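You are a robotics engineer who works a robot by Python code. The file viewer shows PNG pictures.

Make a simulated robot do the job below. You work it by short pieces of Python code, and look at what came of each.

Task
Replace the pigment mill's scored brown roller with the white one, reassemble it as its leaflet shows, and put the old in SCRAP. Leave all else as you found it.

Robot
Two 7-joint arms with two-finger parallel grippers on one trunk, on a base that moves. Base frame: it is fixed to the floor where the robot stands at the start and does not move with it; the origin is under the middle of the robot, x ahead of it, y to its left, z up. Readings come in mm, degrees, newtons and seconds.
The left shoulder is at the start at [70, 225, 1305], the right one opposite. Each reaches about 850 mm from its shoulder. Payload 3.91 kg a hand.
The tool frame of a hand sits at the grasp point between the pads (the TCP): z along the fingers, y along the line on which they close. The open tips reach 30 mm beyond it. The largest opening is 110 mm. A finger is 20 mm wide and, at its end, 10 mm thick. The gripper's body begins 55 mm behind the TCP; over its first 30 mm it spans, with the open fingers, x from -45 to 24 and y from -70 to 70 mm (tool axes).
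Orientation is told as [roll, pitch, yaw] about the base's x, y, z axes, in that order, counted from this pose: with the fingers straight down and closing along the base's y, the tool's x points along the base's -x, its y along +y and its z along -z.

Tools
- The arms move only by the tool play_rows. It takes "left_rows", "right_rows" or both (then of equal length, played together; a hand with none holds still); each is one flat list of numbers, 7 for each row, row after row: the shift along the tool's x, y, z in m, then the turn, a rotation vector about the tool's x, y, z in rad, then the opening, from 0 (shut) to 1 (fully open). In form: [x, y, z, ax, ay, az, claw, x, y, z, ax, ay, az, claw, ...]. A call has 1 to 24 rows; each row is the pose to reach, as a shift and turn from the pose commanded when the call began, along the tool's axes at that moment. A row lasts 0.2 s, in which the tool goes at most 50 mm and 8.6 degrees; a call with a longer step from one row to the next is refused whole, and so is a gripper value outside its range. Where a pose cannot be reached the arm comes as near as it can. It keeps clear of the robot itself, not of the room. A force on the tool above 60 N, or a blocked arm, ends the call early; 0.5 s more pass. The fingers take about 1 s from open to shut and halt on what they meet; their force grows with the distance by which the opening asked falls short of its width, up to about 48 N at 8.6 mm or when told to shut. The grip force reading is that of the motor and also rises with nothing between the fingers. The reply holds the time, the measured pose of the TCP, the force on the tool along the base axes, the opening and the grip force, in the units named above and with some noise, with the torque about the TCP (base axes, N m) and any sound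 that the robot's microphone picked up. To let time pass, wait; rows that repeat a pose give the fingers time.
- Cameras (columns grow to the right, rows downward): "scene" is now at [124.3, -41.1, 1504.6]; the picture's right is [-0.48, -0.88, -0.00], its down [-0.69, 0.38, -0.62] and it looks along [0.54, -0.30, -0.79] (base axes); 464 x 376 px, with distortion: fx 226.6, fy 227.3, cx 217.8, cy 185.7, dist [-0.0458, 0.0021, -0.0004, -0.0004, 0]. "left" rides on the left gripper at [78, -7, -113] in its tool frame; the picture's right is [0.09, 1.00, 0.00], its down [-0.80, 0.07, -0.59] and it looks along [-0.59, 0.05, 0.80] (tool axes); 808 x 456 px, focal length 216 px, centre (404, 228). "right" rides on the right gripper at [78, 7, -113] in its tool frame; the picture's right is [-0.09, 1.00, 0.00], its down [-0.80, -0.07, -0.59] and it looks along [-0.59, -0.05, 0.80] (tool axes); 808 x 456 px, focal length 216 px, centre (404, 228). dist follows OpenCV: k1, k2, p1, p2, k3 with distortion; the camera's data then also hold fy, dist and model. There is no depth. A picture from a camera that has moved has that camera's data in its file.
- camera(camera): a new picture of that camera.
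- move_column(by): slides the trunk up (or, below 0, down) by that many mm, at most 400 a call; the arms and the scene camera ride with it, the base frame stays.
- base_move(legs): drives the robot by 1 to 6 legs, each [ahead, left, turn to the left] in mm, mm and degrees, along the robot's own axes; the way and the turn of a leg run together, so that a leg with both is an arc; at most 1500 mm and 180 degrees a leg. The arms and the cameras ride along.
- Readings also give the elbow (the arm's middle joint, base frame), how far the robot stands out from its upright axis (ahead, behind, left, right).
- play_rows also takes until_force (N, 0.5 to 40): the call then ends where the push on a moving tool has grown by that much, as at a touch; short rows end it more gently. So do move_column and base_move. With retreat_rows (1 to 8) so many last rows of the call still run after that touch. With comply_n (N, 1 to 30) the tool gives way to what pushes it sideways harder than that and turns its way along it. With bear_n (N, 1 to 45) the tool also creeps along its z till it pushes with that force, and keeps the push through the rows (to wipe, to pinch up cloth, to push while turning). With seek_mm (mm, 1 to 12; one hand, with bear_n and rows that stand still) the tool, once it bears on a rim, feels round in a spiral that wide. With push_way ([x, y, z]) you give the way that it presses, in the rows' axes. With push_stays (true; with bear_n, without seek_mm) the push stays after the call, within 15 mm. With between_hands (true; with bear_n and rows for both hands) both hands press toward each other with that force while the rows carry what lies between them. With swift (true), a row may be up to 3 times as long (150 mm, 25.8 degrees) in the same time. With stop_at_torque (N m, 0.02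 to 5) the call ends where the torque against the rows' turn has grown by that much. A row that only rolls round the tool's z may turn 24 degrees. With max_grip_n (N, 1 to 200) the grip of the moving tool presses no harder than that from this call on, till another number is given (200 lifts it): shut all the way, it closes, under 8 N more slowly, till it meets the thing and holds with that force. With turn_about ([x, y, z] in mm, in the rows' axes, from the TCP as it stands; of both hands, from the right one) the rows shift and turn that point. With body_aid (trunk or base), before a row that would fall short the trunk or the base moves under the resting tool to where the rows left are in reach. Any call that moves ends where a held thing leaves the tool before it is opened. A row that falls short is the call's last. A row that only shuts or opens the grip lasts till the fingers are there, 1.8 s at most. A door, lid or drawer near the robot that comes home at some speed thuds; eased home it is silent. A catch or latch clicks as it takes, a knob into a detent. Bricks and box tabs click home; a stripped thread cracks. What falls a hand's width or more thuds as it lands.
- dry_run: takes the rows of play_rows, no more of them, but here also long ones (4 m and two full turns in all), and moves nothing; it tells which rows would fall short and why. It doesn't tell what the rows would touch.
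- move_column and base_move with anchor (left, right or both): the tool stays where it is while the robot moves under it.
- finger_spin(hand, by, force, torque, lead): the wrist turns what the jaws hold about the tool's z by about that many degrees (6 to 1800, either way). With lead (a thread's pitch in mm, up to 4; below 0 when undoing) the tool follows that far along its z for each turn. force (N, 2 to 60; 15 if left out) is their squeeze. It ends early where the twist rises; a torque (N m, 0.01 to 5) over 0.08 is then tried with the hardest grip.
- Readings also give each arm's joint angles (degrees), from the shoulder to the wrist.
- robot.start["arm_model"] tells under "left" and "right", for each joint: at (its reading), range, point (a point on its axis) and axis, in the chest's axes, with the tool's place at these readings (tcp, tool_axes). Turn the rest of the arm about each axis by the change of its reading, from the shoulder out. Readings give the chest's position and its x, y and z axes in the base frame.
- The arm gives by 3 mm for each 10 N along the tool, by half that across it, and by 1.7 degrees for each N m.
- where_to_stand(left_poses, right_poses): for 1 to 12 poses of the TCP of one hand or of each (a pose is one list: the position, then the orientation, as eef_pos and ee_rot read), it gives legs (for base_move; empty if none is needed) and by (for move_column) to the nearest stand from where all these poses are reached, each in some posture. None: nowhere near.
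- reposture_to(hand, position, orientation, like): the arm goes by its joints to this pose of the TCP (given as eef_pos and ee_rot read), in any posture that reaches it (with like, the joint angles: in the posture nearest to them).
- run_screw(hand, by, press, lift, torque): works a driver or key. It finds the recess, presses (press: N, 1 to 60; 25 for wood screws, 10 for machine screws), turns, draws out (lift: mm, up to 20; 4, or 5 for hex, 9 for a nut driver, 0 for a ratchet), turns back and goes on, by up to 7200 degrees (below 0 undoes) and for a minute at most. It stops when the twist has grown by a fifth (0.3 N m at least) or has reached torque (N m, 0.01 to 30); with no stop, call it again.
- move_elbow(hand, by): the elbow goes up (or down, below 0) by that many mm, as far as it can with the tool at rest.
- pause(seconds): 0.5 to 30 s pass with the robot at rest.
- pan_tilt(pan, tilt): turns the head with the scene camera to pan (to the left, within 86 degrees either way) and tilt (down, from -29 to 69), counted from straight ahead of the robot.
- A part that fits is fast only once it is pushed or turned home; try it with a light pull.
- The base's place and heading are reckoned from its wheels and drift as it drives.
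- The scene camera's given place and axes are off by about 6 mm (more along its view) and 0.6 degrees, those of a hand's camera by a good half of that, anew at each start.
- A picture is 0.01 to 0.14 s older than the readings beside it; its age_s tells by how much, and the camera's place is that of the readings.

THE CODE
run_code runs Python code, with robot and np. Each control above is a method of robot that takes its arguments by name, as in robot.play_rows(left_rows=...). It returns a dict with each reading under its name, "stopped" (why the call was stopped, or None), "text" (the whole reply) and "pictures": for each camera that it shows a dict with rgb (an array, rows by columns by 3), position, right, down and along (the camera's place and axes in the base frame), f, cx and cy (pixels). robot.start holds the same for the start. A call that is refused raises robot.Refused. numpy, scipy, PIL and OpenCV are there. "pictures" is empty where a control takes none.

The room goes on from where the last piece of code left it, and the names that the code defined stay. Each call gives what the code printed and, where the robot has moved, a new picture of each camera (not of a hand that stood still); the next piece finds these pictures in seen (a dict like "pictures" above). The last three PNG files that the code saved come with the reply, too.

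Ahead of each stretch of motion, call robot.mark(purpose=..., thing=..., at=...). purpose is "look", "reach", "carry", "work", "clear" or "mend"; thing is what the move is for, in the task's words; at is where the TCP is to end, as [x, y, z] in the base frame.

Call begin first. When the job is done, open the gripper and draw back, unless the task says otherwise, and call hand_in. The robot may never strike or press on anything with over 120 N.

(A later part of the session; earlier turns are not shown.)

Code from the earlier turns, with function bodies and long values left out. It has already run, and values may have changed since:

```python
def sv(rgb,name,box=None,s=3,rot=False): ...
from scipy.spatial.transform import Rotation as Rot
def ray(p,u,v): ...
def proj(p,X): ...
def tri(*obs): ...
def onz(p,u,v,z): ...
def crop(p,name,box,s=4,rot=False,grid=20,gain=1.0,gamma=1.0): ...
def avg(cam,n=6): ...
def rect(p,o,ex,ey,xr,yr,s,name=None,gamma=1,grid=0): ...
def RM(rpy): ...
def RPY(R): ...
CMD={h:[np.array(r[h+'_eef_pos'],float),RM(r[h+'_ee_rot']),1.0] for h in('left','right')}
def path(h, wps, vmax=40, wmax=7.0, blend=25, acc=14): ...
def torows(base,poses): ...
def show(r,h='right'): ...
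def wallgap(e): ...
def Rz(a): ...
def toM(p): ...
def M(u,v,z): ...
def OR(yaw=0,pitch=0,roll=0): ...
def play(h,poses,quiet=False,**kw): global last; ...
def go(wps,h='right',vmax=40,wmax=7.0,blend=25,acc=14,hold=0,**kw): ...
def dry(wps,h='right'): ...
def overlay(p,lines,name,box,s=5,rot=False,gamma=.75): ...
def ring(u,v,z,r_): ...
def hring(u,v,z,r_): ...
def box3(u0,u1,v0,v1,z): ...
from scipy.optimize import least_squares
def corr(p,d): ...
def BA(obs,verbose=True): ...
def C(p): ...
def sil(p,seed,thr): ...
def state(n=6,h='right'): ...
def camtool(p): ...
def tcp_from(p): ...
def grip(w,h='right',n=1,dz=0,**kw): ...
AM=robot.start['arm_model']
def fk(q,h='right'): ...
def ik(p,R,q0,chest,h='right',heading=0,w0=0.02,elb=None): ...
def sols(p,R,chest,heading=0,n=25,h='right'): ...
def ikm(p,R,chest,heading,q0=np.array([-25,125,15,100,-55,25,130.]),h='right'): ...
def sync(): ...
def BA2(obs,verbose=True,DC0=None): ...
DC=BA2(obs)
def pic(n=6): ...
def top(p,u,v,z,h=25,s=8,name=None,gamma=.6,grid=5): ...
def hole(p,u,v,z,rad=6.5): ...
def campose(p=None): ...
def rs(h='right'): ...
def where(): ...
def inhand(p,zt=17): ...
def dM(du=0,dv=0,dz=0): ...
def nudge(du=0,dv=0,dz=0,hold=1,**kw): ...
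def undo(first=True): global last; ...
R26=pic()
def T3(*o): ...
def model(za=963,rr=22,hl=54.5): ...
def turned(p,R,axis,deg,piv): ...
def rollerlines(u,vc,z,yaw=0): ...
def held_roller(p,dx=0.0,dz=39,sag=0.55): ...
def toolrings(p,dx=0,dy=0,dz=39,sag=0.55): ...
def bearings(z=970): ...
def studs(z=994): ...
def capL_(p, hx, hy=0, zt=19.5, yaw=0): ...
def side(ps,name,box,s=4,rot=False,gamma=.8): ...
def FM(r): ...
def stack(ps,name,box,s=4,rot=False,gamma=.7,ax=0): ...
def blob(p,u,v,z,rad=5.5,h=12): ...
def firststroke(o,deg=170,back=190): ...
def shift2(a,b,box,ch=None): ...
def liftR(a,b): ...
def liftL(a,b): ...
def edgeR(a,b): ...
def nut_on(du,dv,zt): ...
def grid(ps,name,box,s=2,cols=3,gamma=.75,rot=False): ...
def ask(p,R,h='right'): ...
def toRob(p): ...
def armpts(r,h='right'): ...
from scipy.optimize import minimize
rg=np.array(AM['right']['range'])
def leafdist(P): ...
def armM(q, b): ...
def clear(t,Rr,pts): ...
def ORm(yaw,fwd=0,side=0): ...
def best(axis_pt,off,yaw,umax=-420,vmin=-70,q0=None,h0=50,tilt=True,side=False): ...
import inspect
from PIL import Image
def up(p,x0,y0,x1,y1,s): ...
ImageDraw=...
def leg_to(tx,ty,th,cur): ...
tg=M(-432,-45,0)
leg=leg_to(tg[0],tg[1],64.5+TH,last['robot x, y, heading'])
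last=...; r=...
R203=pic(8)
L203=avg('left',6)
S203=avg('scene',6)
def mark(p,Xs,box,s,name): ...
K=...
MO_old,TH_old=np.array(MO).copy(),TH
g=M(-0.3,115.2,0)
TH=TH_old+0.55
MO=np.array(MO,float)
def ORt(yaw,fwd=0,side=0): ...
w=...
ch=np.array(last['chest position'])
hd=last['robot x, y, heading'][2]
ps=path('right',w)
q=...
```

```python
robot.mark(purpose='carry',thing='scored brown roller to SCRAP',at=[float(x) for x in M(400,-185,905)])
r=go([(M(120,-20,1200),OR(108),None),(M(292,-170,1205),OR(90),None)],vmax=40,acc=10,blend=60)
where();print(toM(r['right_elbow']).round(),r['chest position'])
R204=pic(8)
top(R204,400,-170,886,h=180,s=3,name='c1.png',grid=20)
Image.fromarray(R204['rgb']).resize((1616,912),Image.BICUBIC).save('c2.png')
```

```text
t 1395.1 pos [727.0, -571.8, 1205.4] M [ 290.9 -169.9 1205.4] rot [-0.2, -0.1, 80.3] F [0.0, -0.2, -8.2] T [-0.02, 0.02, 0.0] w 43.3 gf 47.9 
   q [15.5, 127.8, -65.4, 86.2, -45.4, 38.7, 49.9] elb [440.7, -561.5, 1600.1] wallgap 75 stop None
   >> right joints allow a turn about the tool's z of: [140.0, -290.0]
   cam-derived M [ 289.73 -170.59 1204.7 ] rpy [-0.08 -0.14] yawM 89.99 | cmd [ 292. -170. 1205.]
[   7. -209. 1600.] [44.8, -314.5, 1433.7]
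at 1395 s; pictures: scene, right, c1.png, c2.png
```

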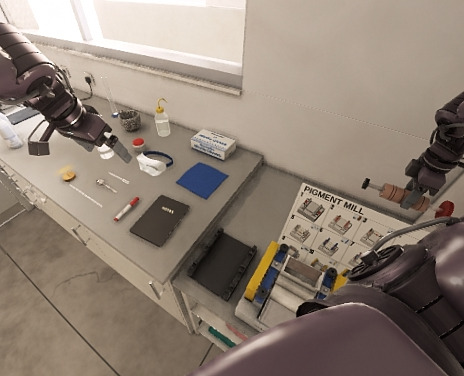

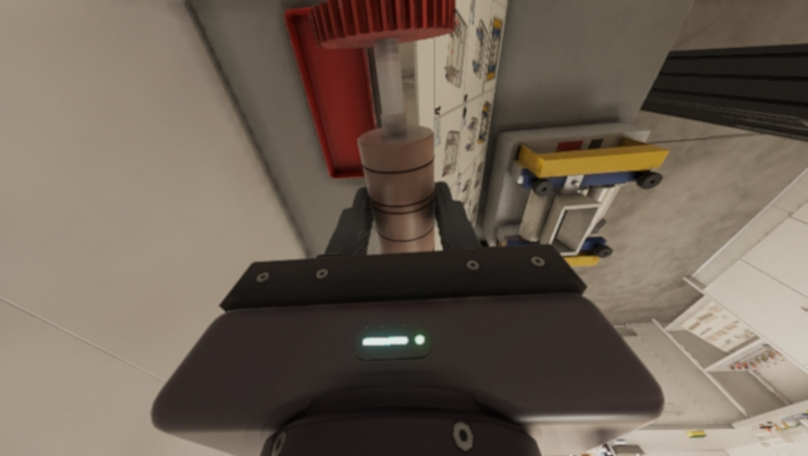

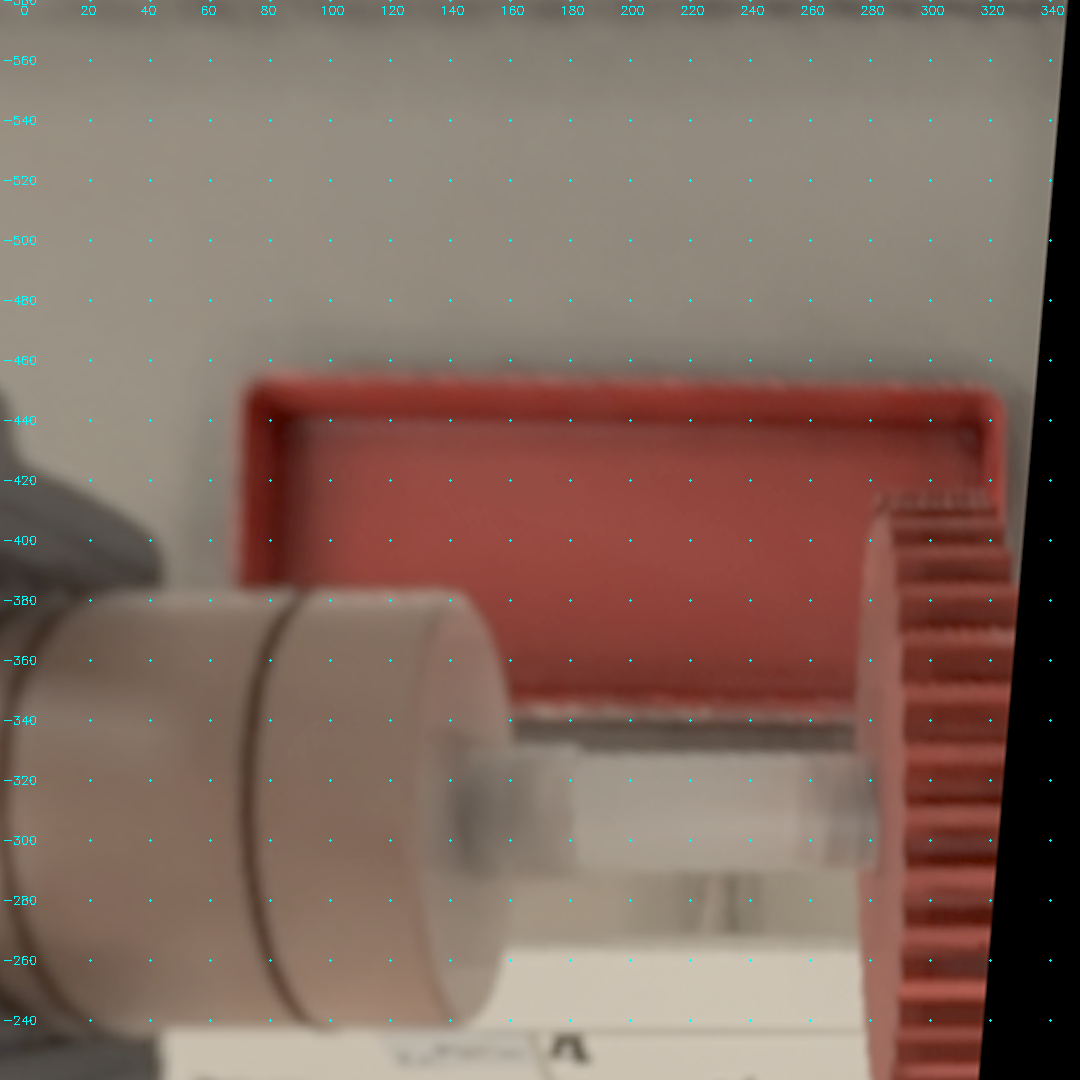

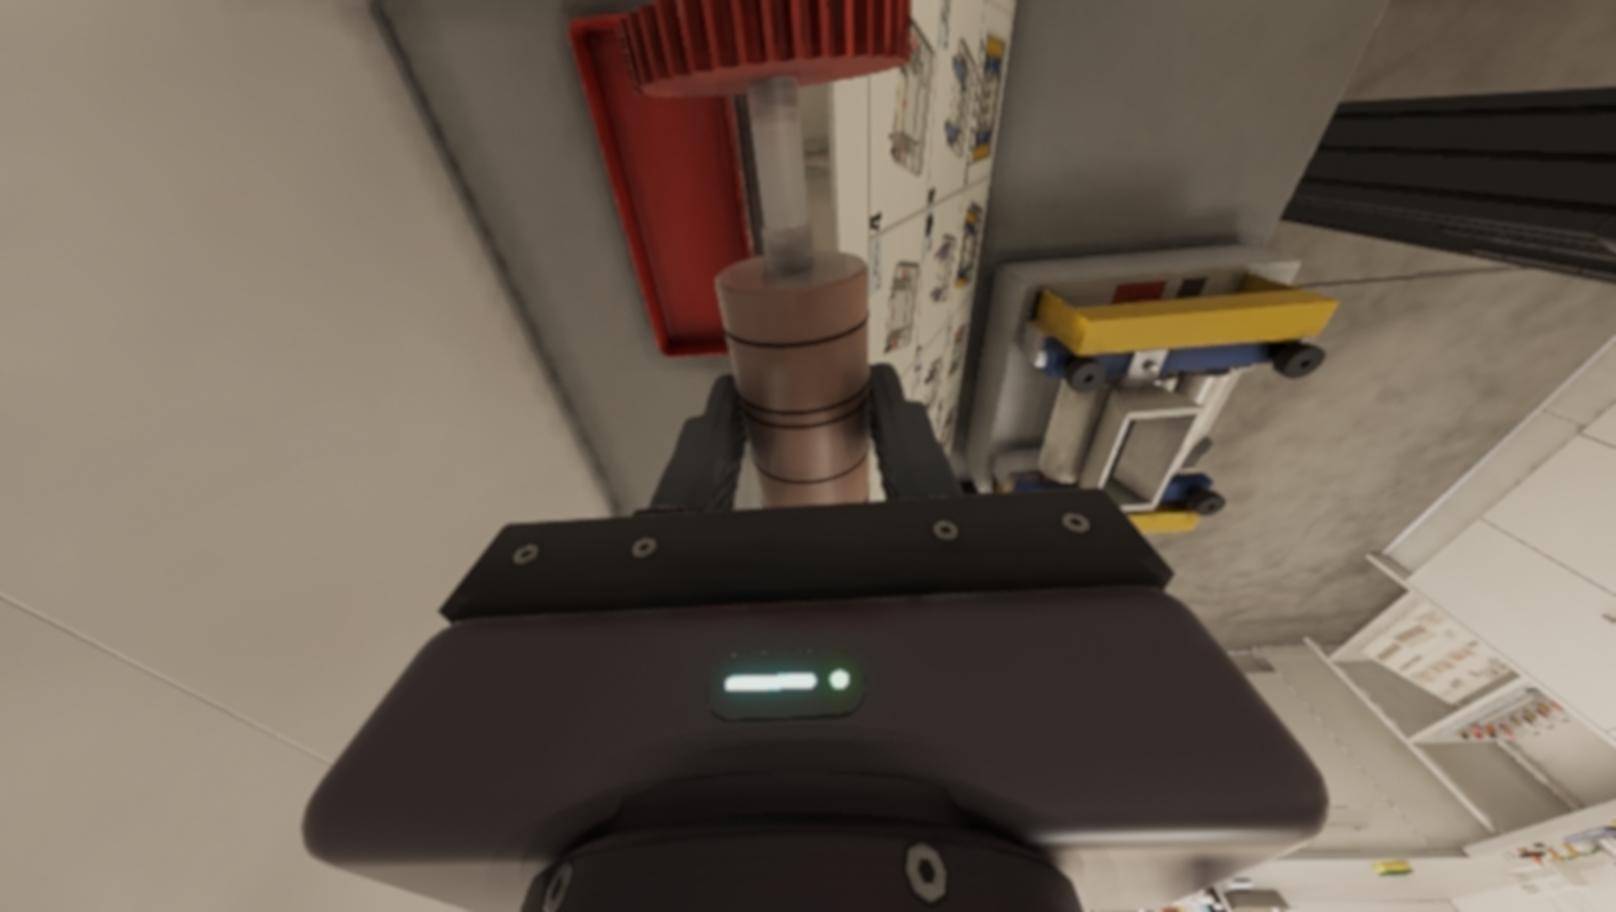

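```python
R205=pic(30)
a=R205['rgb'][20:140,345:395].astype(float)
Image.fromarray((255*(a/255)**.6).astype(np.uint8)).resize((50*20,120*8),Image.BICUBIC).rotate(90,expand=True).save('c1.png')
top(R205,345,-200,868,h=90,s=7,name='c2.png',grid=20)
```

```text
at 1395 s; pictures: c1.png, c2.png
```

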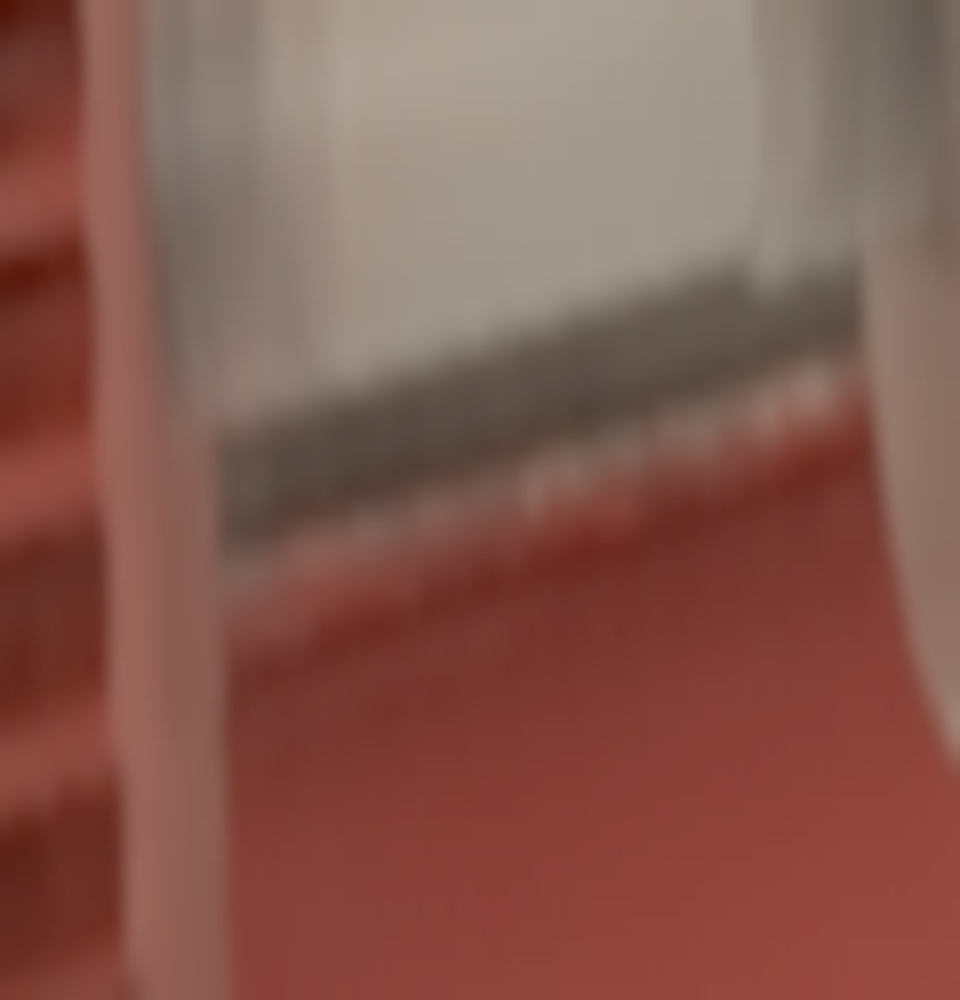

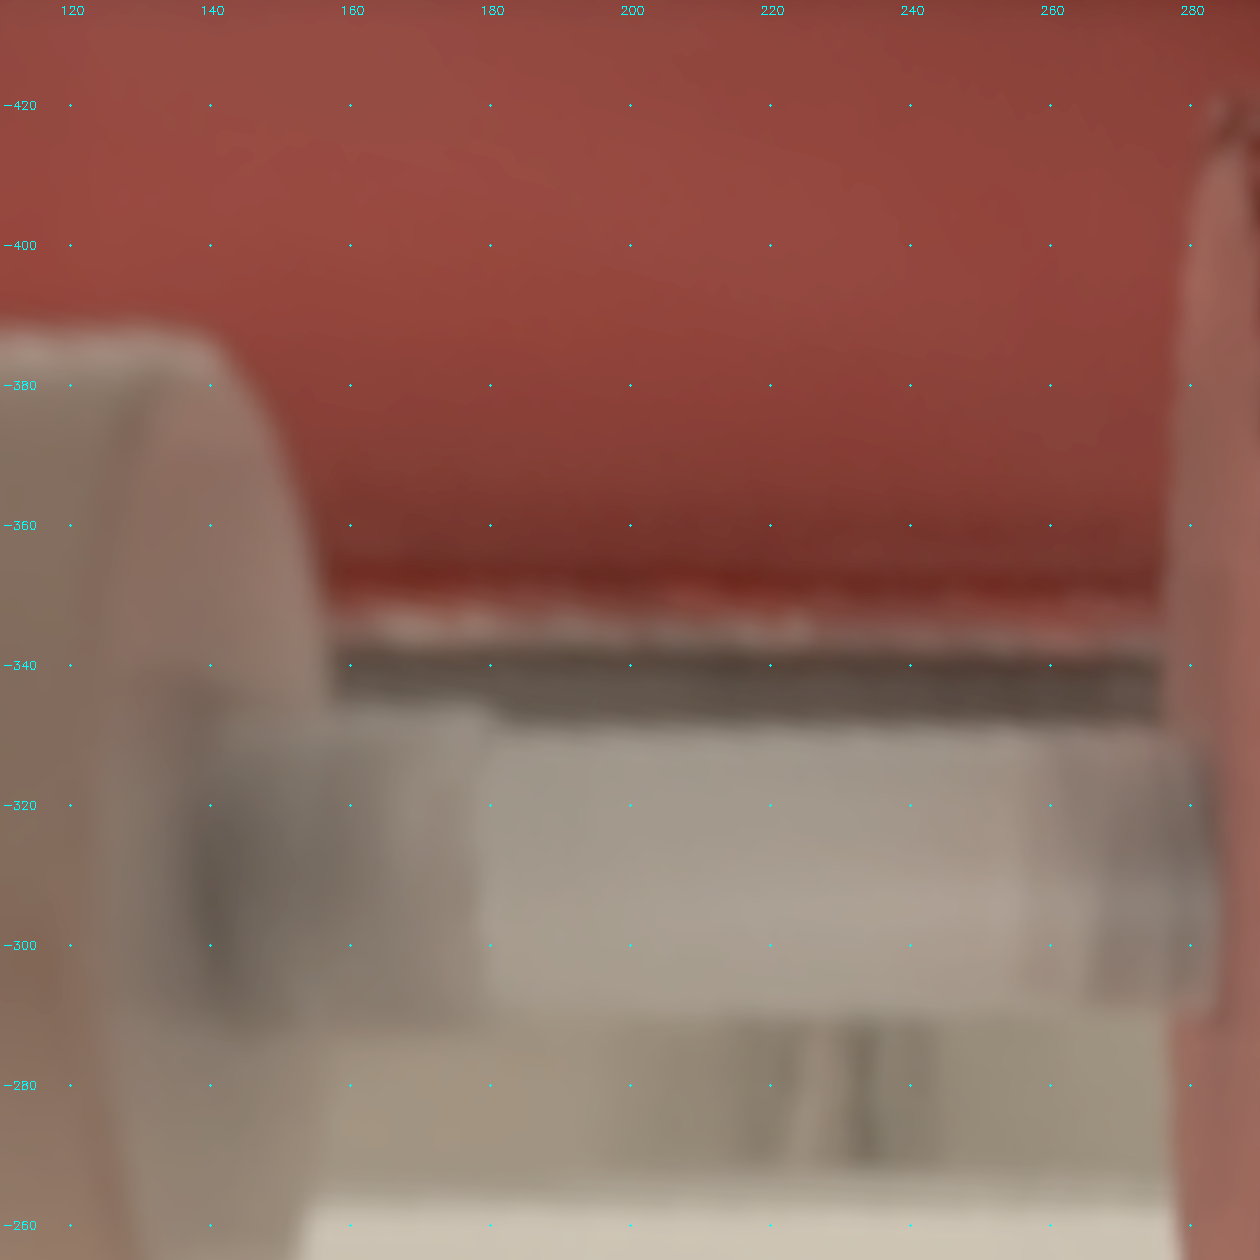

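```python
def clr(q,ch=None,dz=0):
    Rc=np.array(last['chest axes']).T;ch=np.array(last['chest position']) if ch is None else ch
    t,Rr,pts=fk(np.array(q));f=lambda X:toM(Rc@X+ch)+[0,0,dz]
    return clear(f(t),Rz(TH).T@Rc@Rr,np.array([f(x) for x in pts])).round(),f(t).round(),f(pts[3]).round()
print(clr(last['right_joint angles']))
ch=np.array(last['chest position']);hd=last['robot x, y, heading'][2]
for tilt in (3,6,9):
  for zend in (1060,1020,980):
    q=np.array(last['right_joint angles'])
    w=[(M(385,-203,1195),ORt(88.7,tilt,-3),None),(M(390,-205,zend),ORt(88.7,tilt,-3),None)]
    for p,R,_ in path('right',w): q,e,pts=ik(p,R,q,ch,heading=hd)
    print(tilt,zend,q.round(),round(e,1),clr(q,dz=900-zend))
    dry(w)
```

```text
(array([484., 301., 236., 131., 155.]), array([ 289., -172., 1208.]), array([  13., -209., 1598.]))
3 1060 [-52. 101. -21.  45. -26.  45.  57.] 0.0 (array([195.,   6.,  16.,  66.,  80.]), array([ 388., -206.,  896.]), array([  93., -148., 1290.]))
every row is in reach
3 1020 [-64. 101. -16.  47. -15.  42.  66.] 11.7 (array([215.,   7.,   5.,  52.,  69.]), array([ 379., -206.,  902.]), array([  95., -145., 1318.]))
right hand would fall short: row 6 (row 6: joint 1 at its end (1 is at the shoulder); short by 18.0 mm and 0.0 degrees; another posture of the arm reaches the last pose; with body_aid the robot looks for a place from which the rows are in reach)
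3 980 [-64.  98. -12.  51. -18.  35.  62.] 33.7 (array([242.,  13.,   4.,  29.,  48.]), array([ 365., -206.,  916.]), array([  91., -158., 1351.]))
right hand would fall short: row 5, 6 (row 5: joint 1 at its end (1 is at the shoulder); short by 21.0 mm and 0.0 degrees; another posture of the arm reaches the last pose; with body_aid the robot looks for a place from which the rows are in reach)
6 1060 [-36.  98. -27.  47. -36.  37.  48.] 0.0 (array([199.,   8.,  15.,  57.,  77.]), array([ 388., -206.,  896.]), array([  88., -166., 1290.]))
every row is in reach
6 1020 [-64. 100. -14.  48. -16.  39.  65.] 4.5 (array([214.,   3.,   2.,  51.,  73.]), array([ 385., -206.,  898.]), array([  94., -148., 1317.]))
every row is in reach
6 980 [-64.  97. -10.  51. -18.  32.  61.] 26.9 (array([241.,   8.,  -1.,  27.,  51.]), array([ 369., -206.,  912.]), array([  90., -162., 1349.]))
every row is in reach
9 1060 [ -4.  96. -50.  50. -41.  29.  42.] 0.0 (array([203.,  10.,  13.,  48.,  74.]), array([ 388., -206.,  896.]), array([  81., -185., 1288.]))
every row is in reach
9 1020 [  7.  86. -49.  38. -50.  22.  29.] 0.0 (array([196.,  15.,  23.,  48.,  74.]), array([ 388., -206.,  896.]), array([  81., -180., 1276.]))
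every row is in reach
9 980 [ 22.  76. -63.  24. -50.  23.  23.] 0.0 (array([193.,  15.,  25.,  48.,  74.]), array([ 387., -207.,  896.]), array([  81., -153., 1272.]))
every row is in reach
at 1395 s; pictures: scene
```

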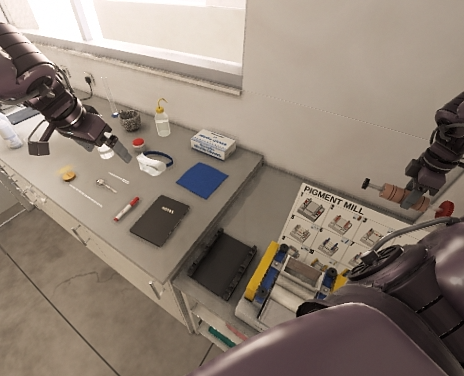

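```python
S205=avg('scene',12);L205=avg('left',8)
up(S205,280,160,464,280,7).save('c1.png')
up(L205,0,120,240,240,6).save('c2.png')
print({k:v for k,v in DC.items()})
for px in [(189.6,198.2),(60,178)]:
    o,d=ray(L205,*px);om=toM(o);dm=toM(o+d*100)-om;print('L',px,[(om+dm*(u-om[0])/dm[0]).round(1) for u in(275,281)])
o,d=ray(S205,302.4,182.6);om=toM(o);dm=toM(o+d*100)-om;print('S',[(om+dm*(u-om[0])/dm[0]).round(1) for u in(275,281)])
for px in [(416.5,50),(418,120)]:
    print('R',[toM(onz(C(R205),*px,z)).round(1) for z in (1105,1120)])
```

```text
{'L': array([ 2.92, -1.11, -1.77, -0.3 ,  0.07,  0.01]), 'R': array([ 0.44, -0.14,  1.71, -0.31,  0.14, -0.34])}
L (189.6, 198.2) [array([ 275. ,  108.2, 1110.5]), array([ 281. ,  103.6, 1106.9])]
L (60, 178) [array([ 275. , -121.4, 1112.3]), array([ 281. , -128.8, 1108.7])]
S [array([ 275. ,  112.8, 1111.7]), array([ 281. ,  113.3, 1106.5])]
R [array([ 272.8, -256.5, 1105. ]), array([ 273.4, -255.8, 1120. ])]
R [array([ 273.8, -208.3, 1105. ]), array([ 274.4, -211.1, 1120. ])]
at 1395 s; pictures: c1.png, c2.png
```

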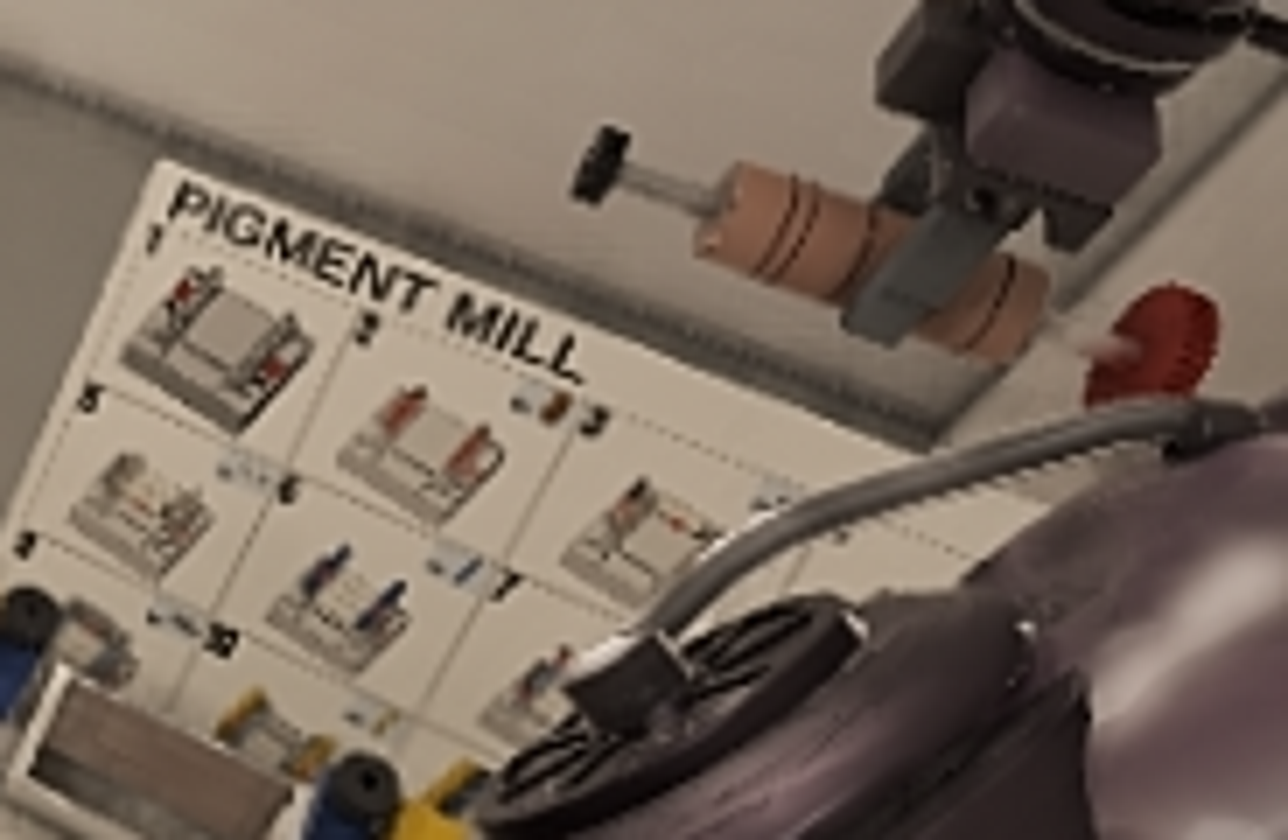

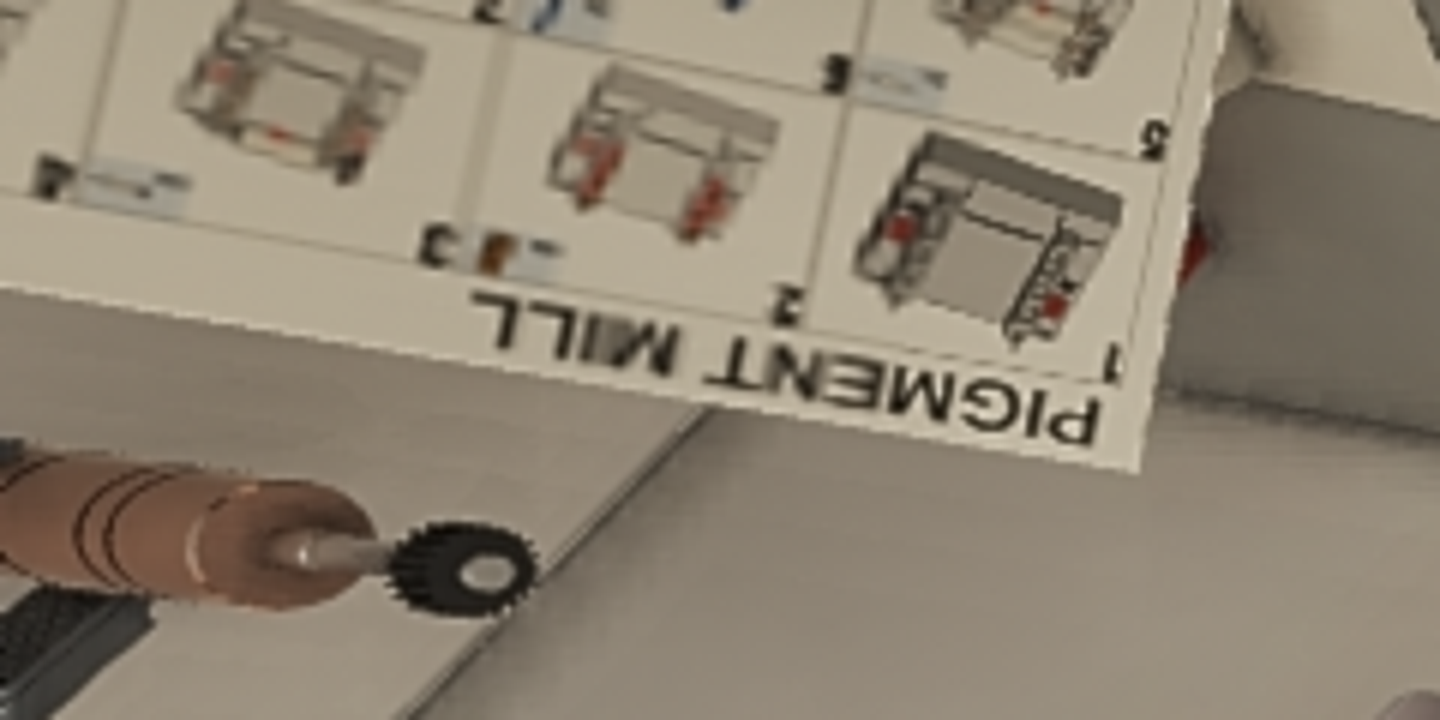

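```python
def leafdist(P):
    a=np.array([126,850.]);b=np.array([274,1113.]);d=b-a
    s=np.clip(((P[:,[0,2]]-a)@d)/(d@d),0,1);c=a+s[:,None]*d
    dv=np.maximum(0,np.maximum(P[:,1]-115,-315-P[:,1]))
    return np.sqrt(((P[:,[0,2]]-c)**2).sum(1)+dv**2)
Rc=Rz(TH).T@np.array(last['chest axes']).T;chM=toM(last['chest position'])
def armN(q,z):
    t,Rr,pts=fk(np.array(q));o=np.array([chM[0],chM[1],z-3])
    return Rc@t+o,Rc@Rr,pts@Rc.T+o
def best2(q4min,q0,utgt=(384,410),zc=None):
    def eq(x):
        t,Rr,pts=armN(x[:7],x[7]*10);Rt=ORm(88.7,x[8],-3)
        return np.r_[(t-(np.array([x[9],-204,879])-Rt[:,2]*21))/10,Rot.from_matrix(Rr@Rt.T).as_rotvec()*30]
    def iq(x):
        t,Rr,pts=armN(x[:7],x[7]*10);return (clear(t,Rr,pts)-x[10])/10
    bd=[(rg[i,0]+6,rg[i,1]-6) for i in range(7)];bd[3]=(q4min,138);bd+=[(110,144) if zc is None else (zc/10,zc/10),(-5,20),utgt,(-50,100)]
    s=minimize(lambda x:-x[10],np.r_[q0,130,8,392,0],method='SLSQP',bounds=bd,constraints=[dict(type='eq',fun=eq),dict(type='ineq',fun=iq)],options=dict(maxiter=200))
    x=s.x;t,Rr,pts=armN(x[:7],x[7]*10)
    print(s.success,np.abs(eq(x)).max().round(2),'clear',clear(t,Rr,pts).round(),'chest',round(x[7]*10),'tilt',x[8].round(1),'u',x[9].round(),'q',x[:7].round(),'elbow',pts[3].round(),'w',pts[4].round())
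    return x
for q4 in (15,25,35,45):
    best2(q4,[30,80,-60,30,-58,15,18])
for zc in (1240,1270,1300,1330):
    best2(25,[30,80,-60,30,-58,15,18],zc=zc)
print(np.round(AM['right']['axis'],2))
```

```text
True 0.0 clear [186.  33.  36.  44.  67.] chest 1351 tilt 7.6 u 384.0 q [ 18.  72. -32.  15. -62.   4.   1.] elbow [  79. -146. 1256.] w [ 346. -183. 1162.]
True 0.0 clear [188.  33.  37.  45.  68.] chest 1335 tilt 7.2 u 384.0 q [  9.  77. -31.  25. -62.   9.  10.] elbow [  78. -166. 1257.] w [ 347. -177. 1161.]
True 0.0 clear [187.  31.  38.  47.  68.] chest 1302 tilt 6.7 u 384.0 q [ -9.  83. -19.  35. -62.  14.  17.] elbow [  78. -185. 1255.] w [ 347. -172. 1159.]
True 0.0 clear [185.  27.  35.  47.  68.] chest 1249 tilt 6.8 u 384.0 q [ 70.  95. -99.  45. -64.  16.  22.] elbow [  73. -203. 1244.] w [ 343. -169. 1158.]
True 0.0 clear [165.  27.  51.  58.  72.] chest 1240 tilt 3.6 u 384.0 q [ 31.  89. -56.  33. -71.  17.  14.] elbow [  83. -179. 1224.] w [ 362. -168. 1159.]
True 0.0 clear [166.  30.  51.  56.  72.] chest 1270 tilt 3.9 u 384.0 q [ 20.  84. -41.  27. -71.  12.   9.] elbow [  85. -169. 1228.] w [ 363. -174. 1161.]
True 0.0 clear [175.  31.  46.  52.  70.] chest 1300 tilt 5.1 u 384.0 q [ 15.  80. -36.  25. -68.  10.   9.] elbow [  83. -165. 1240.] w [ 357. -176. 1161.]
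True 0.0 clear [186.  32.  39.  46.  68.] chest 1330 tilt 6.8 u 384.0 q [ 10.  77. -31.  25. -63.   9.  10.] elbow [  79. -166. 1255.] w [ 349. -177. 1161.]
[[ 0.   -1.    0.  ]
 [-0.98 -0.   -0.22]
 [-0.09 -0.91  0.4 ]
 [-0.21  0.41  0.89]
 [ 0.61 -0.65  0.45]
 [ 0.73  0.69  0.  ]
 [ 0.01 -0.   -1.  ]]
at 1395 s; pictures: none, as the robot has not moved
```

```python
Rt=ORt(88.7,6,-3)
tcp_end=M(390,-204,879)-Rt[:,2]*21
print(toM(tcp_end))
w=[(M(385,-201,1192),Rt,None),(tcp_end+[0,0,140],Rt,None)]
q=np.array(last['right_joint angles']);mn=[]
for p,R,_ in path('right',w,vmax=32,acc=9,blend=40):
    q,e,pts=ik(p,R,q,ch,heading=hd);mn.append(clr(q)[0].min())
print(mn)
if min(mn)>20:
    r=go(w,vmax=32,acc=9,blend=40)
    where();print(r['chest position'],clr(r['right_joint angles']),clr(r['right_joint angles'],dz=-140))
    R206=pic(8)
    top(R206,400,-190,886,h=150,s=4,name='c1.png',grid=10)
    S206=avg('scene');up(S206,280,120,464,300,6).save('c2.png')
```

```text
[ 387.81 -202.9   899.86]
[np.float64(132.0), np.float64(132.0), np.float64(134.0), np.float64(127.0), np.float64(115.0), np.float64(97.0), np.float64(72.0), np.float64(50.0), np.float64(35.0), np.float64(35.0), np.float64(41.0), np.float64(43.0)]
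t 1398.1 pos [819.9, -619.4, 1036.7] M [ 390.6 -200.8 1036.7] rot [-5.9, 2.7, 78.4] F [0.5, 0.1, -8.2] T [0.03, -0.01, -0.01] w 43.3 gf 47.9 
   q [-46.4, 97.0, -16.9, 46.3, -34.2, 36.4, 48.5] elb [527.2, -528.6, 1441.4] wallgap 124 stop None
   >> right joints allow a turn about the tool's z of: [130.0, -260.0]
   cam-derived M [ 388.75 -201.92 1037.69] rpy [-5.74  2.64] yawM 88.27 | cmd [ 387.81 -202.9  1039.86]
[45.0, -314.4, 1432.8] (array([320., 144., 107.,  63.,  42.]), array([ 387., -203., 1041.]), array([  89., -164., 1439.])) (array([207.,  20.,  22.,  55.,  73.]), array([ 387., -203.,  901.]), array([  89., -164., 1299.]))
at 1398 s; pictures: scene, right, c1.png, c2.png
```

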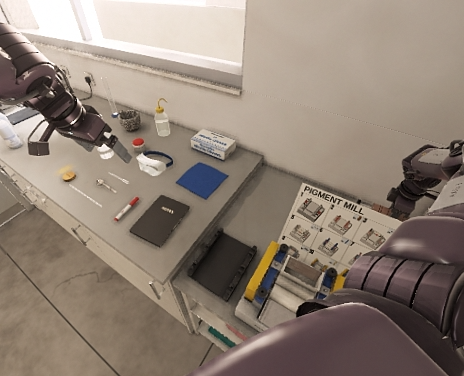

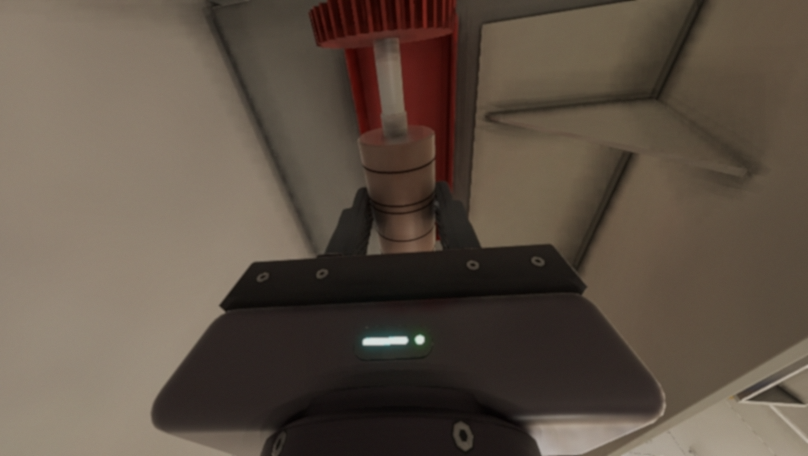

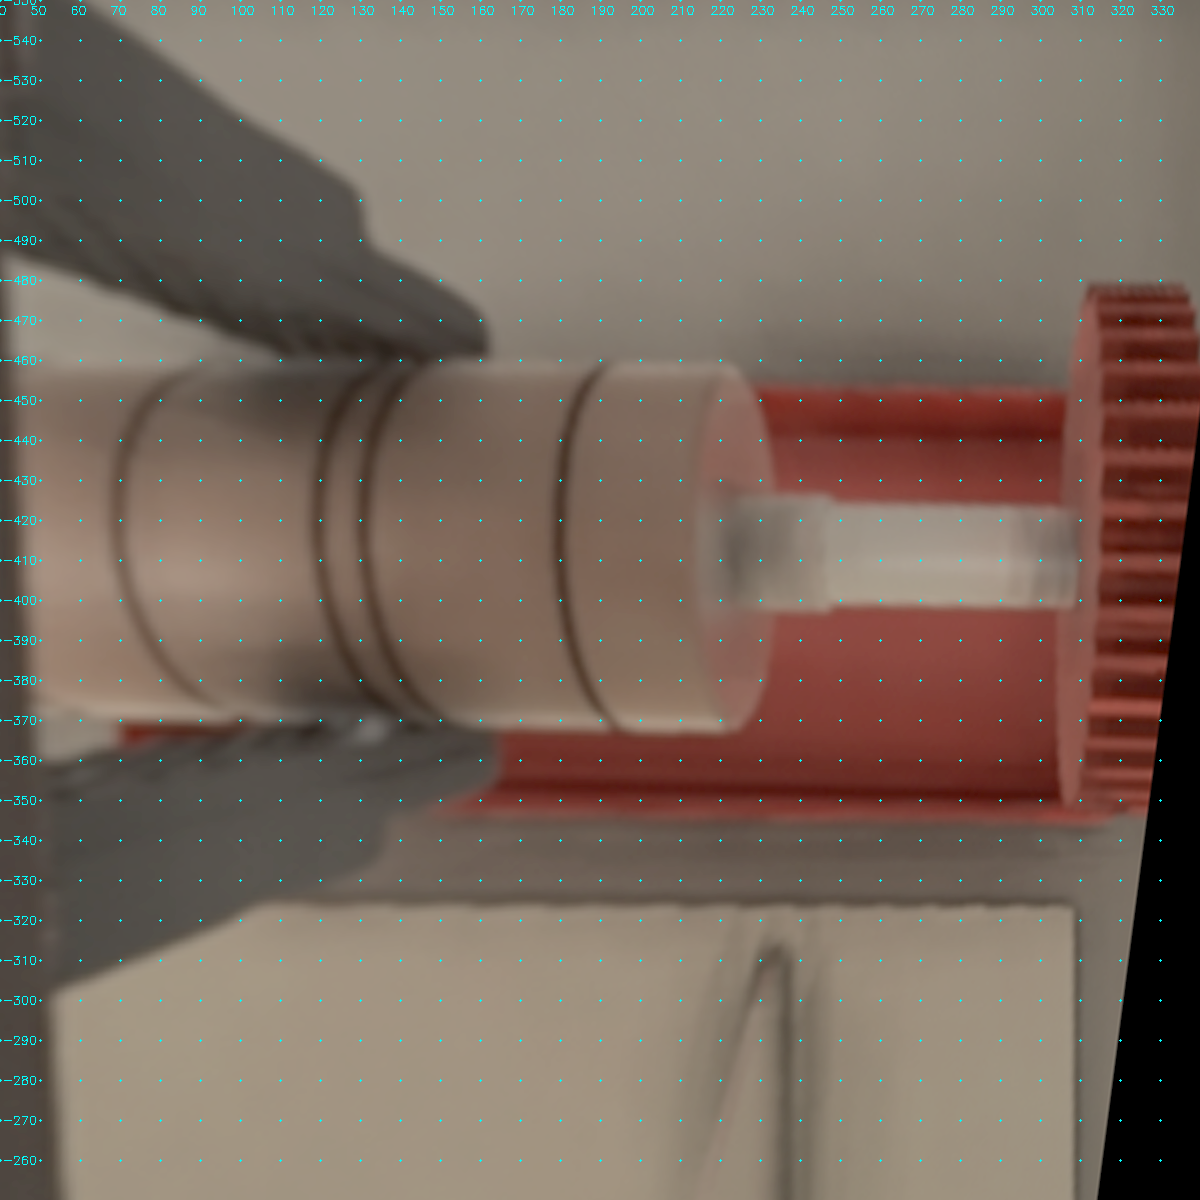

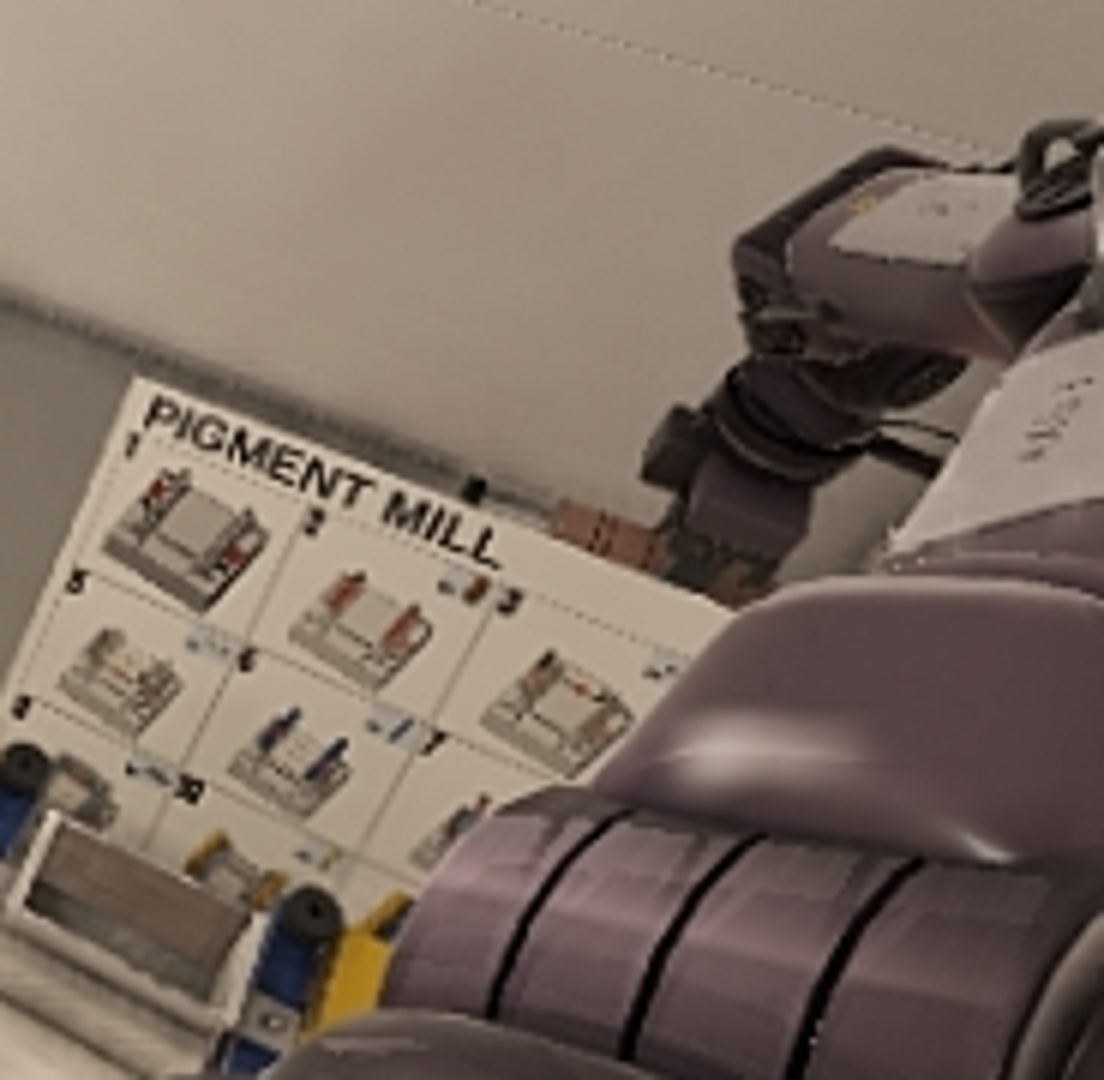

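```python
def axes_now(q):
    m=AM['right'];R=np.eye(3);out=[]
    for i in range(7):
        a=np.array(m['axis'][i]);a=a/np.linalg.norm(a);out.append(R@a)
        R=R@Rot.from_rotvec(a*np.radians(q[i]-m['at'][i])).as_matrix()
    return np.array(out)
def wristclear(q,z):
    t,Rr,pts=armN(q,z);A=axes_now(q)@Rc.T;o=[]
    for i in (4,5):
        a=A[i];e1=np.cross(a,[0,0,1]);e1/=np.linalg.norm(e1);e2=np.cross(a,e1);th=np.radians(np.arange(0,360,15))
        P=np.array([pts[i]+a*s+36*(np.cos(x)*e1+np.sin(x)*e2) for s in(-52,0,52) for x in th]);o.append(leafdist(P).min().round())
    return o
q0=np.array(last['right_joint angles']);t0,R0,p0=armN(q0,1293)
for dz in (0,-20,-40,-55,-70):
    def res(q):
        t,Rr,pts=armN(q,1293);return np.r_[t-t0,Rot.from_matrix(Rr@R0.T).as_rotvec()*300,pts[3][2]-p0[3][2]-dz]
    s=least_squares(res,q0 if dz==0 else qq);qq=s.x;t,Rr,pts=armN(qq,1293)
    print(dz,np.abs(s.fun).max().round(1),qq.round(),clear(t,Rr,pts).round(),wristclear(qq,1293),pts[3].round(),pts[4].round())
```

```text
0 0.0 [-46.  97. -17.  46. -34.  36.  48.] [206.  18.  21.  55.  75.] [np.float64(1.0), np.float64(37.0)] [  89. -164. 1296.] [ 329. -162. 1142.]
-20 0.0 [-80.  93.  29.  41. -48.  31.  34.] [194.  23.  33.  55.  75.] [np.float64(15.0), np.float64(34.0)] [  86. -172. 1276.] [ 341. -160. 1147.]
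-40 0.0 [-153.   94.  116.   34.  -58.   23.   22.] [183.  28.  42.  55.  75.] [np.float64(31.0), np.float64(35.0)] [  84. -172. 1256.] [ 350. -164. 1153.]
-55 0.0 [-163.   98.  137.   27.  -65.   15.   13.] [175.  29.  47.  55.  75.] [np.float64(45.0), np.float64(36.0)] [  84. -168. 1241.] [ 357. -172. 1158.]
-70 0.0 [-163.  102.  155.   19.  -71.    0.   -0.] [166.  29.  49.  55.  75.] [np.float64(63.0), np.float64(38.0)] [  84. -158. 1226.] [ 360. -191. 1162.]
at 1398 s; pictures: none, as the robot has not moved
```

```python
qq=q0.copy()
for q1 in (-64,-55,-46,-35,-25,-15,-5,5,15,25,40,60,80,100):
    def res(q):
        t,Rr,pts=armN(q,1293);return np.r_[t-t0,Rot.from_matrix(Rr@R0.T).as_rotvec()*300,(q[0]-q1)*3]
    s=least_squares(res,qq);qq=s.x;t,Rr,pts=armN(qq,1293)
    print(q1,np.abs(s.fun).max().round(1),qq.round(),clear(t,Rr,pts).round(),np.array(wristclear(qq,1293)),pts[3].round())
qq=np.array([15,80,-36,25,-68,10,9.])
print()
for q1 in (-64,-46,-25,-5,5,15,25,40,60):
    def res(q):
        t,Rr,pts=armN(q,1293);return np.r_[t-t0,Rot.from_matrix(Rr@R0.T).as_rotvec()*300,(q[0]-q1)*3]
    s=least_squares(res,np.array([q1,80,-21-q1,25,-68,10,9.]));qq=s.x;t,Rr,pts=armN(qq,1293)
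    print(q1,np.abs(s.fun).max().round(1),qq.round(),clear(t,Rr,pts).round(),np.array(wristclear(qq,1293)),pts[3].round())
```

```text
-64 0.0 [-64.  94.  11.  42. -45.  32.  38.] [197.  22.  30.  55.  75.] [11. 34.] [  86. -171. 1281.]
-55 0.0 [-55.  94.  -1.  43. -42.  34.  41.] [200.  21.  27.  55.  75.] [ 9. 35.] [  87. -170. 1286.]
-46 0.0 [-46.  97. -18.  47. -33.  37.  50.] [206.  18.  20.  55.  75.] [ 2. 37.] [  89. -163. 1298.]
-35 2.7 [-35.  96. -24.  47. -38.  34.  44.] [207.  21.  22.  51.  71.] [ 2. 31.] [  86. -172. 1296.]
-25 4.0 [-25.  92. -24.  44. -47.  29.  35.] [201.  24.  28.  49.  70.] [11. 28.] [  83. -181. 1284.]
-15 4.1 [-15.  88. -24.  40. -55.  23.  26.] [193.  27.  35.  49.  70.] [21. 28.] [  80. -185. 1268.]
-5 3.2 [ -5.  85. -25.  35. -62.  16.  18.] [184.  29.  40.  50.  71.] [35. 30.] [  80. -183. 1252.]
5 1.8 [  5.  82. -27.  29. -66.  11.  11.] [176.  29.  44.  52.  73.] [46. 34.] [  81. -175. 1240.]
15 0.3 [ 15.  81. -35.  25. -67.  11.   9.] [172.  29.  47.  55.  74.] [51. 37.] [  83. -167. 1236.]
25 0.0 [ 25.  85. -61.  33. -59.  22.  21.] [182.  28.  43.  55.  75.] [32. 35.] [  84. -172. 1255.]
40 0.0 [ 40.  87. -81.  36. -55.  26.  26.] [186.  27.  40.  55.  75.] [26. 35.] [  85. -173. 1263.]
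60 0.0 [  60.   87. -105.   38.  -53.   28.   29.] [189.  26.  37.  55.  75.] [21. 34.] [  85. -173. 1268.]
80 0.0 [  80.   87. -127.   39.  -50.   29.   32.] [192.  25.  35.  55.  75.] [18. 34.] [  85. -173. 1272.]
100 0.0 [ 100.   87. -150.   40.  -48.   31.   34.] [194.  23.  33.  55.  75.] [15. 34.] [  86. -172. 1276.]

-64 0.0 [-64.  94.  11.  42. -45.  32.  38.] [197.  22.  30.  55.  75.] [11. 34.] [  86. -171. 1281.]
-46 0.0 [-46.  97. -18.  47. -33.  37.  50.] [206.  18.  20.  55.  75.] [ 2. 37.] [  89. -163. 1298.]
-25 4.0 [-25.  92. -24.  44. -47.  29.  35.] [201.  24.  28.  49.  70.] [11. 28.] [  83. -181. 1284.]
-5 3.2 [ -5.  85. -25.  35. -62.  16.  18.] [184.  29.  40.  50.  71.] [35. 30.] [  80. -183. 1252.]
5 1.8 [  5.  82. -27.  29. -66.  11.  11.] [176.  29.  44.  52.  73.] [46. 34.] [  81. -175. 1240.]
15 0.3 [ 15.  81. -35.  25. -67.  11.   9.] [172.  29.  47.  55.  74.] [51. 37.] [  83. -167. 1236.]
25 0.0 [ 25.  85. -61.  33. -59.  22.  21.] [182.  28.  43.  55.  75.] [32. 35.] [  84. -172. 1255.]
40 0.0 [ 40.  87. -81.  36. -55.  26.  26.] [186.  27.  40.  55.  75.] [26. 35.] [  85. -173. 1263.]
60 0.0 [  60.   87. -105.   38.  -53.   28.   29.] [189.  26.  37.  55.  75.] [21. 34.] [  85. -173. 1268.]
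at 1398 s; pictures: none, as the robot has not moved
```

```python
zc=last['chest position'][2]
Rt2=ORt(88.7,7,-3);tcp_end=M(389,-204,879)-Rt2[:,2]*21;pg=tcp_end+[0,0,112]
def res(q):
    t,Rr,pts=armN(q,zc);return np.r_[t-toM(pg),Rot.from_matrix(Rr@(Rz(TH).T@Rt2).T).as_rotvec()*300,(q[5]-13)*.3,(q[0]-12)*.01]
s=least_squares(res,np.array([12,80,-32,26,-65,11,9.]));qg=s.x
t,Rr,pts=armN(qg,zc-112);print(qg.round(1),np.abs(s.fun[:6]).max().round(2),clear(t,Rr,pts).round(),np.array(wristclear(qg,zc-112)))
for a in np.linspace(0,1,9):
    q=q0+(qg-q0)*a;t,Rr,pts=armN(q,zc)
    ax=t+Rr[:,2]*21
    print(t.round(),'gear end',(ax+Rr[:,0]*100).round(),'other',(ax-Rr[:,0]*115).round(),clear(t,Rr,pts).round())
print(pg,RPY(Rt2))
```

```text
[ 15.3  78.8 -40.5  25.3 -62.   13.   11.9] 0.0 [183.  31.  42.  51.  72.] [42. 32.]
[ 387. -203. 1038.] gear end [ 387. -304. 1022.] other [ 393.  -90. 1012.] [318. 142. 105.  63.  44.]
[ 398. -217. 1046.] gear end [ 397. -318. 1030.] other [ 407. -103. 1020.] [315. 150. 112.  71.  49.]
[ 405. -228. 1049.] gear end [ 402. -329. 1033.] other [ 416. -115. 1023.] [310. 155. 114.  75.  53.]
[ 407. -236. 1048.] gear end [ 403. -337. 1032.] other [ 420. -123. 1021.] [303. 155. 112.  75.  53.]
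[ 406. -240. 1043.] gear end [ 401. -341. 1028.] other [ 420. -127. 1016.] [295. 154. 107.  74.  49.]
[ 403. -239. 1036.] gear end [ 398. -340. 1021.] other [ 417. -126. 1009.] [287. 150. 100.  70.  43.]
[ 398. -232. 1027.] gear end [ 394. -333. 1012.] other [ 411. -119. 1000.] [278. 146.  94.  65.  36.]
[ 392. -220. 1019.] gear end [ 390. -321. 1004.] other [ 402. -107.  992.] [269. 141.  87.  61.  31.]
[ 386. -203. 1012.] gear end [ 386. -304.  996.] other [392. -89. 985.] [262. 138.  83.  57.  28.]
[ 815.43 -620.78 1011.81] [-7.07  2.82 78.44]
at 1398 s; pictures: none, as the robot has not moved
```

```python
ch=np.array(last['chest position'])
def tp(u,z,tilt,v=-204):
    R=ORt(88.7,tilt,-3);return (M(u,v,z-21)-R[:,2]*21,R,None)
for w in ([tp(386,1028,11),tp(389,995,8)],[tp(384,1030,12),tp(389,990,9)],[tp(386,1025,10),tp(389,1000,10)],[tp(384,1035,12),tp(389,975,10)]):
    q=q0.copy();mn=999
    for p,R,_ in path('right',w,vmax=10,wmax=2,acc=6,blend=10):
        q,e,pts=ik(p,R,q,ch,heading=hd);mn=min(mn,clr(q)[0].min())
    zf=toM(w[-1][0])[2];t,Rr,pts=armN(q,zc-(zf-900))
    print(q.round(),round(e,1),'min on way',mn,'final',t.round(),clear(t,Rr,pts).round(),np.array(wristclear(q,zc-(zf-900))))
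    dry(w)
# two short joint moves
for qa,qb in [(q0,None)]:
    pm,Rm_,_=tp(386,1026,7.5)
    def res(q):
        t,Rr,pts=armN(q,zc);return np.r_[t-toM(pm),Rot.from_matrix(Rr@(Rz(TH).T@Rm_).T).as_rotvec()*300,(q[0]+15)*.3]
    s=least_squares(res,(q0+qg)/2);qm=s.x;print(qm.round(1),np.abs(s.fun[:6]).max())
    for a,b in((q0,qm),(qm,qg)):
        for f in(.25,.5,.75):
            t,Rr,pts=armN(a+(b-a)*f,zc);print(t.round(),clear(t,Rr,pts).round())
```

```text
[-64.  98. -11.  51. -18.  32.  62.] 10.5 min on way 14.0 final [ 376. -205.  899.] [231.   7.   1.  36.  62.] [ 0. 23.]
every row is in reach
[  9.  79. -44.  31. -53.  17.  21.] 0.0 min on way 13.0 final [ 383. -205.  893.] [197.  22.  28.  45.  71.] [18. 24.]
every row is in reach
[-64.  97. -10.  51. -18.  31.  62.] 2.8 min on way 15.0 final [ 381. -205.  895.] [227.   4.  -2.  38.  67.] [ 3. 26.]
every row is in reach
[  8.  77. -45.  30. -50.  17.  22.] 0.0 min on way 11.0 final [ 383. -205.  893.] [202.  21.  23.  41.  70.] [13. 20.]
every row is in reach
[-14.1  85.5 -21.   38.8 -56.3  18.   23.4] 0.36289333145055025
[ 394. -210. 1041.] [313. 148. 107.  67.  48.]
[ 395. -213. 1040.] [306. 150. 104.  66.  46.]
[ 391. -211. 1034.] [298. 149.  97.  62.  39.]
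[ 384. -208. 1022.] [281. 144.  87.  55.  30.]
[ 385. -210. 1018.] [274. 142.  85.  56.  28.]
[ 386. -208. 1015.] [268. 139.  83.  56.  27.]
at 1398 s; pictures: scene
```

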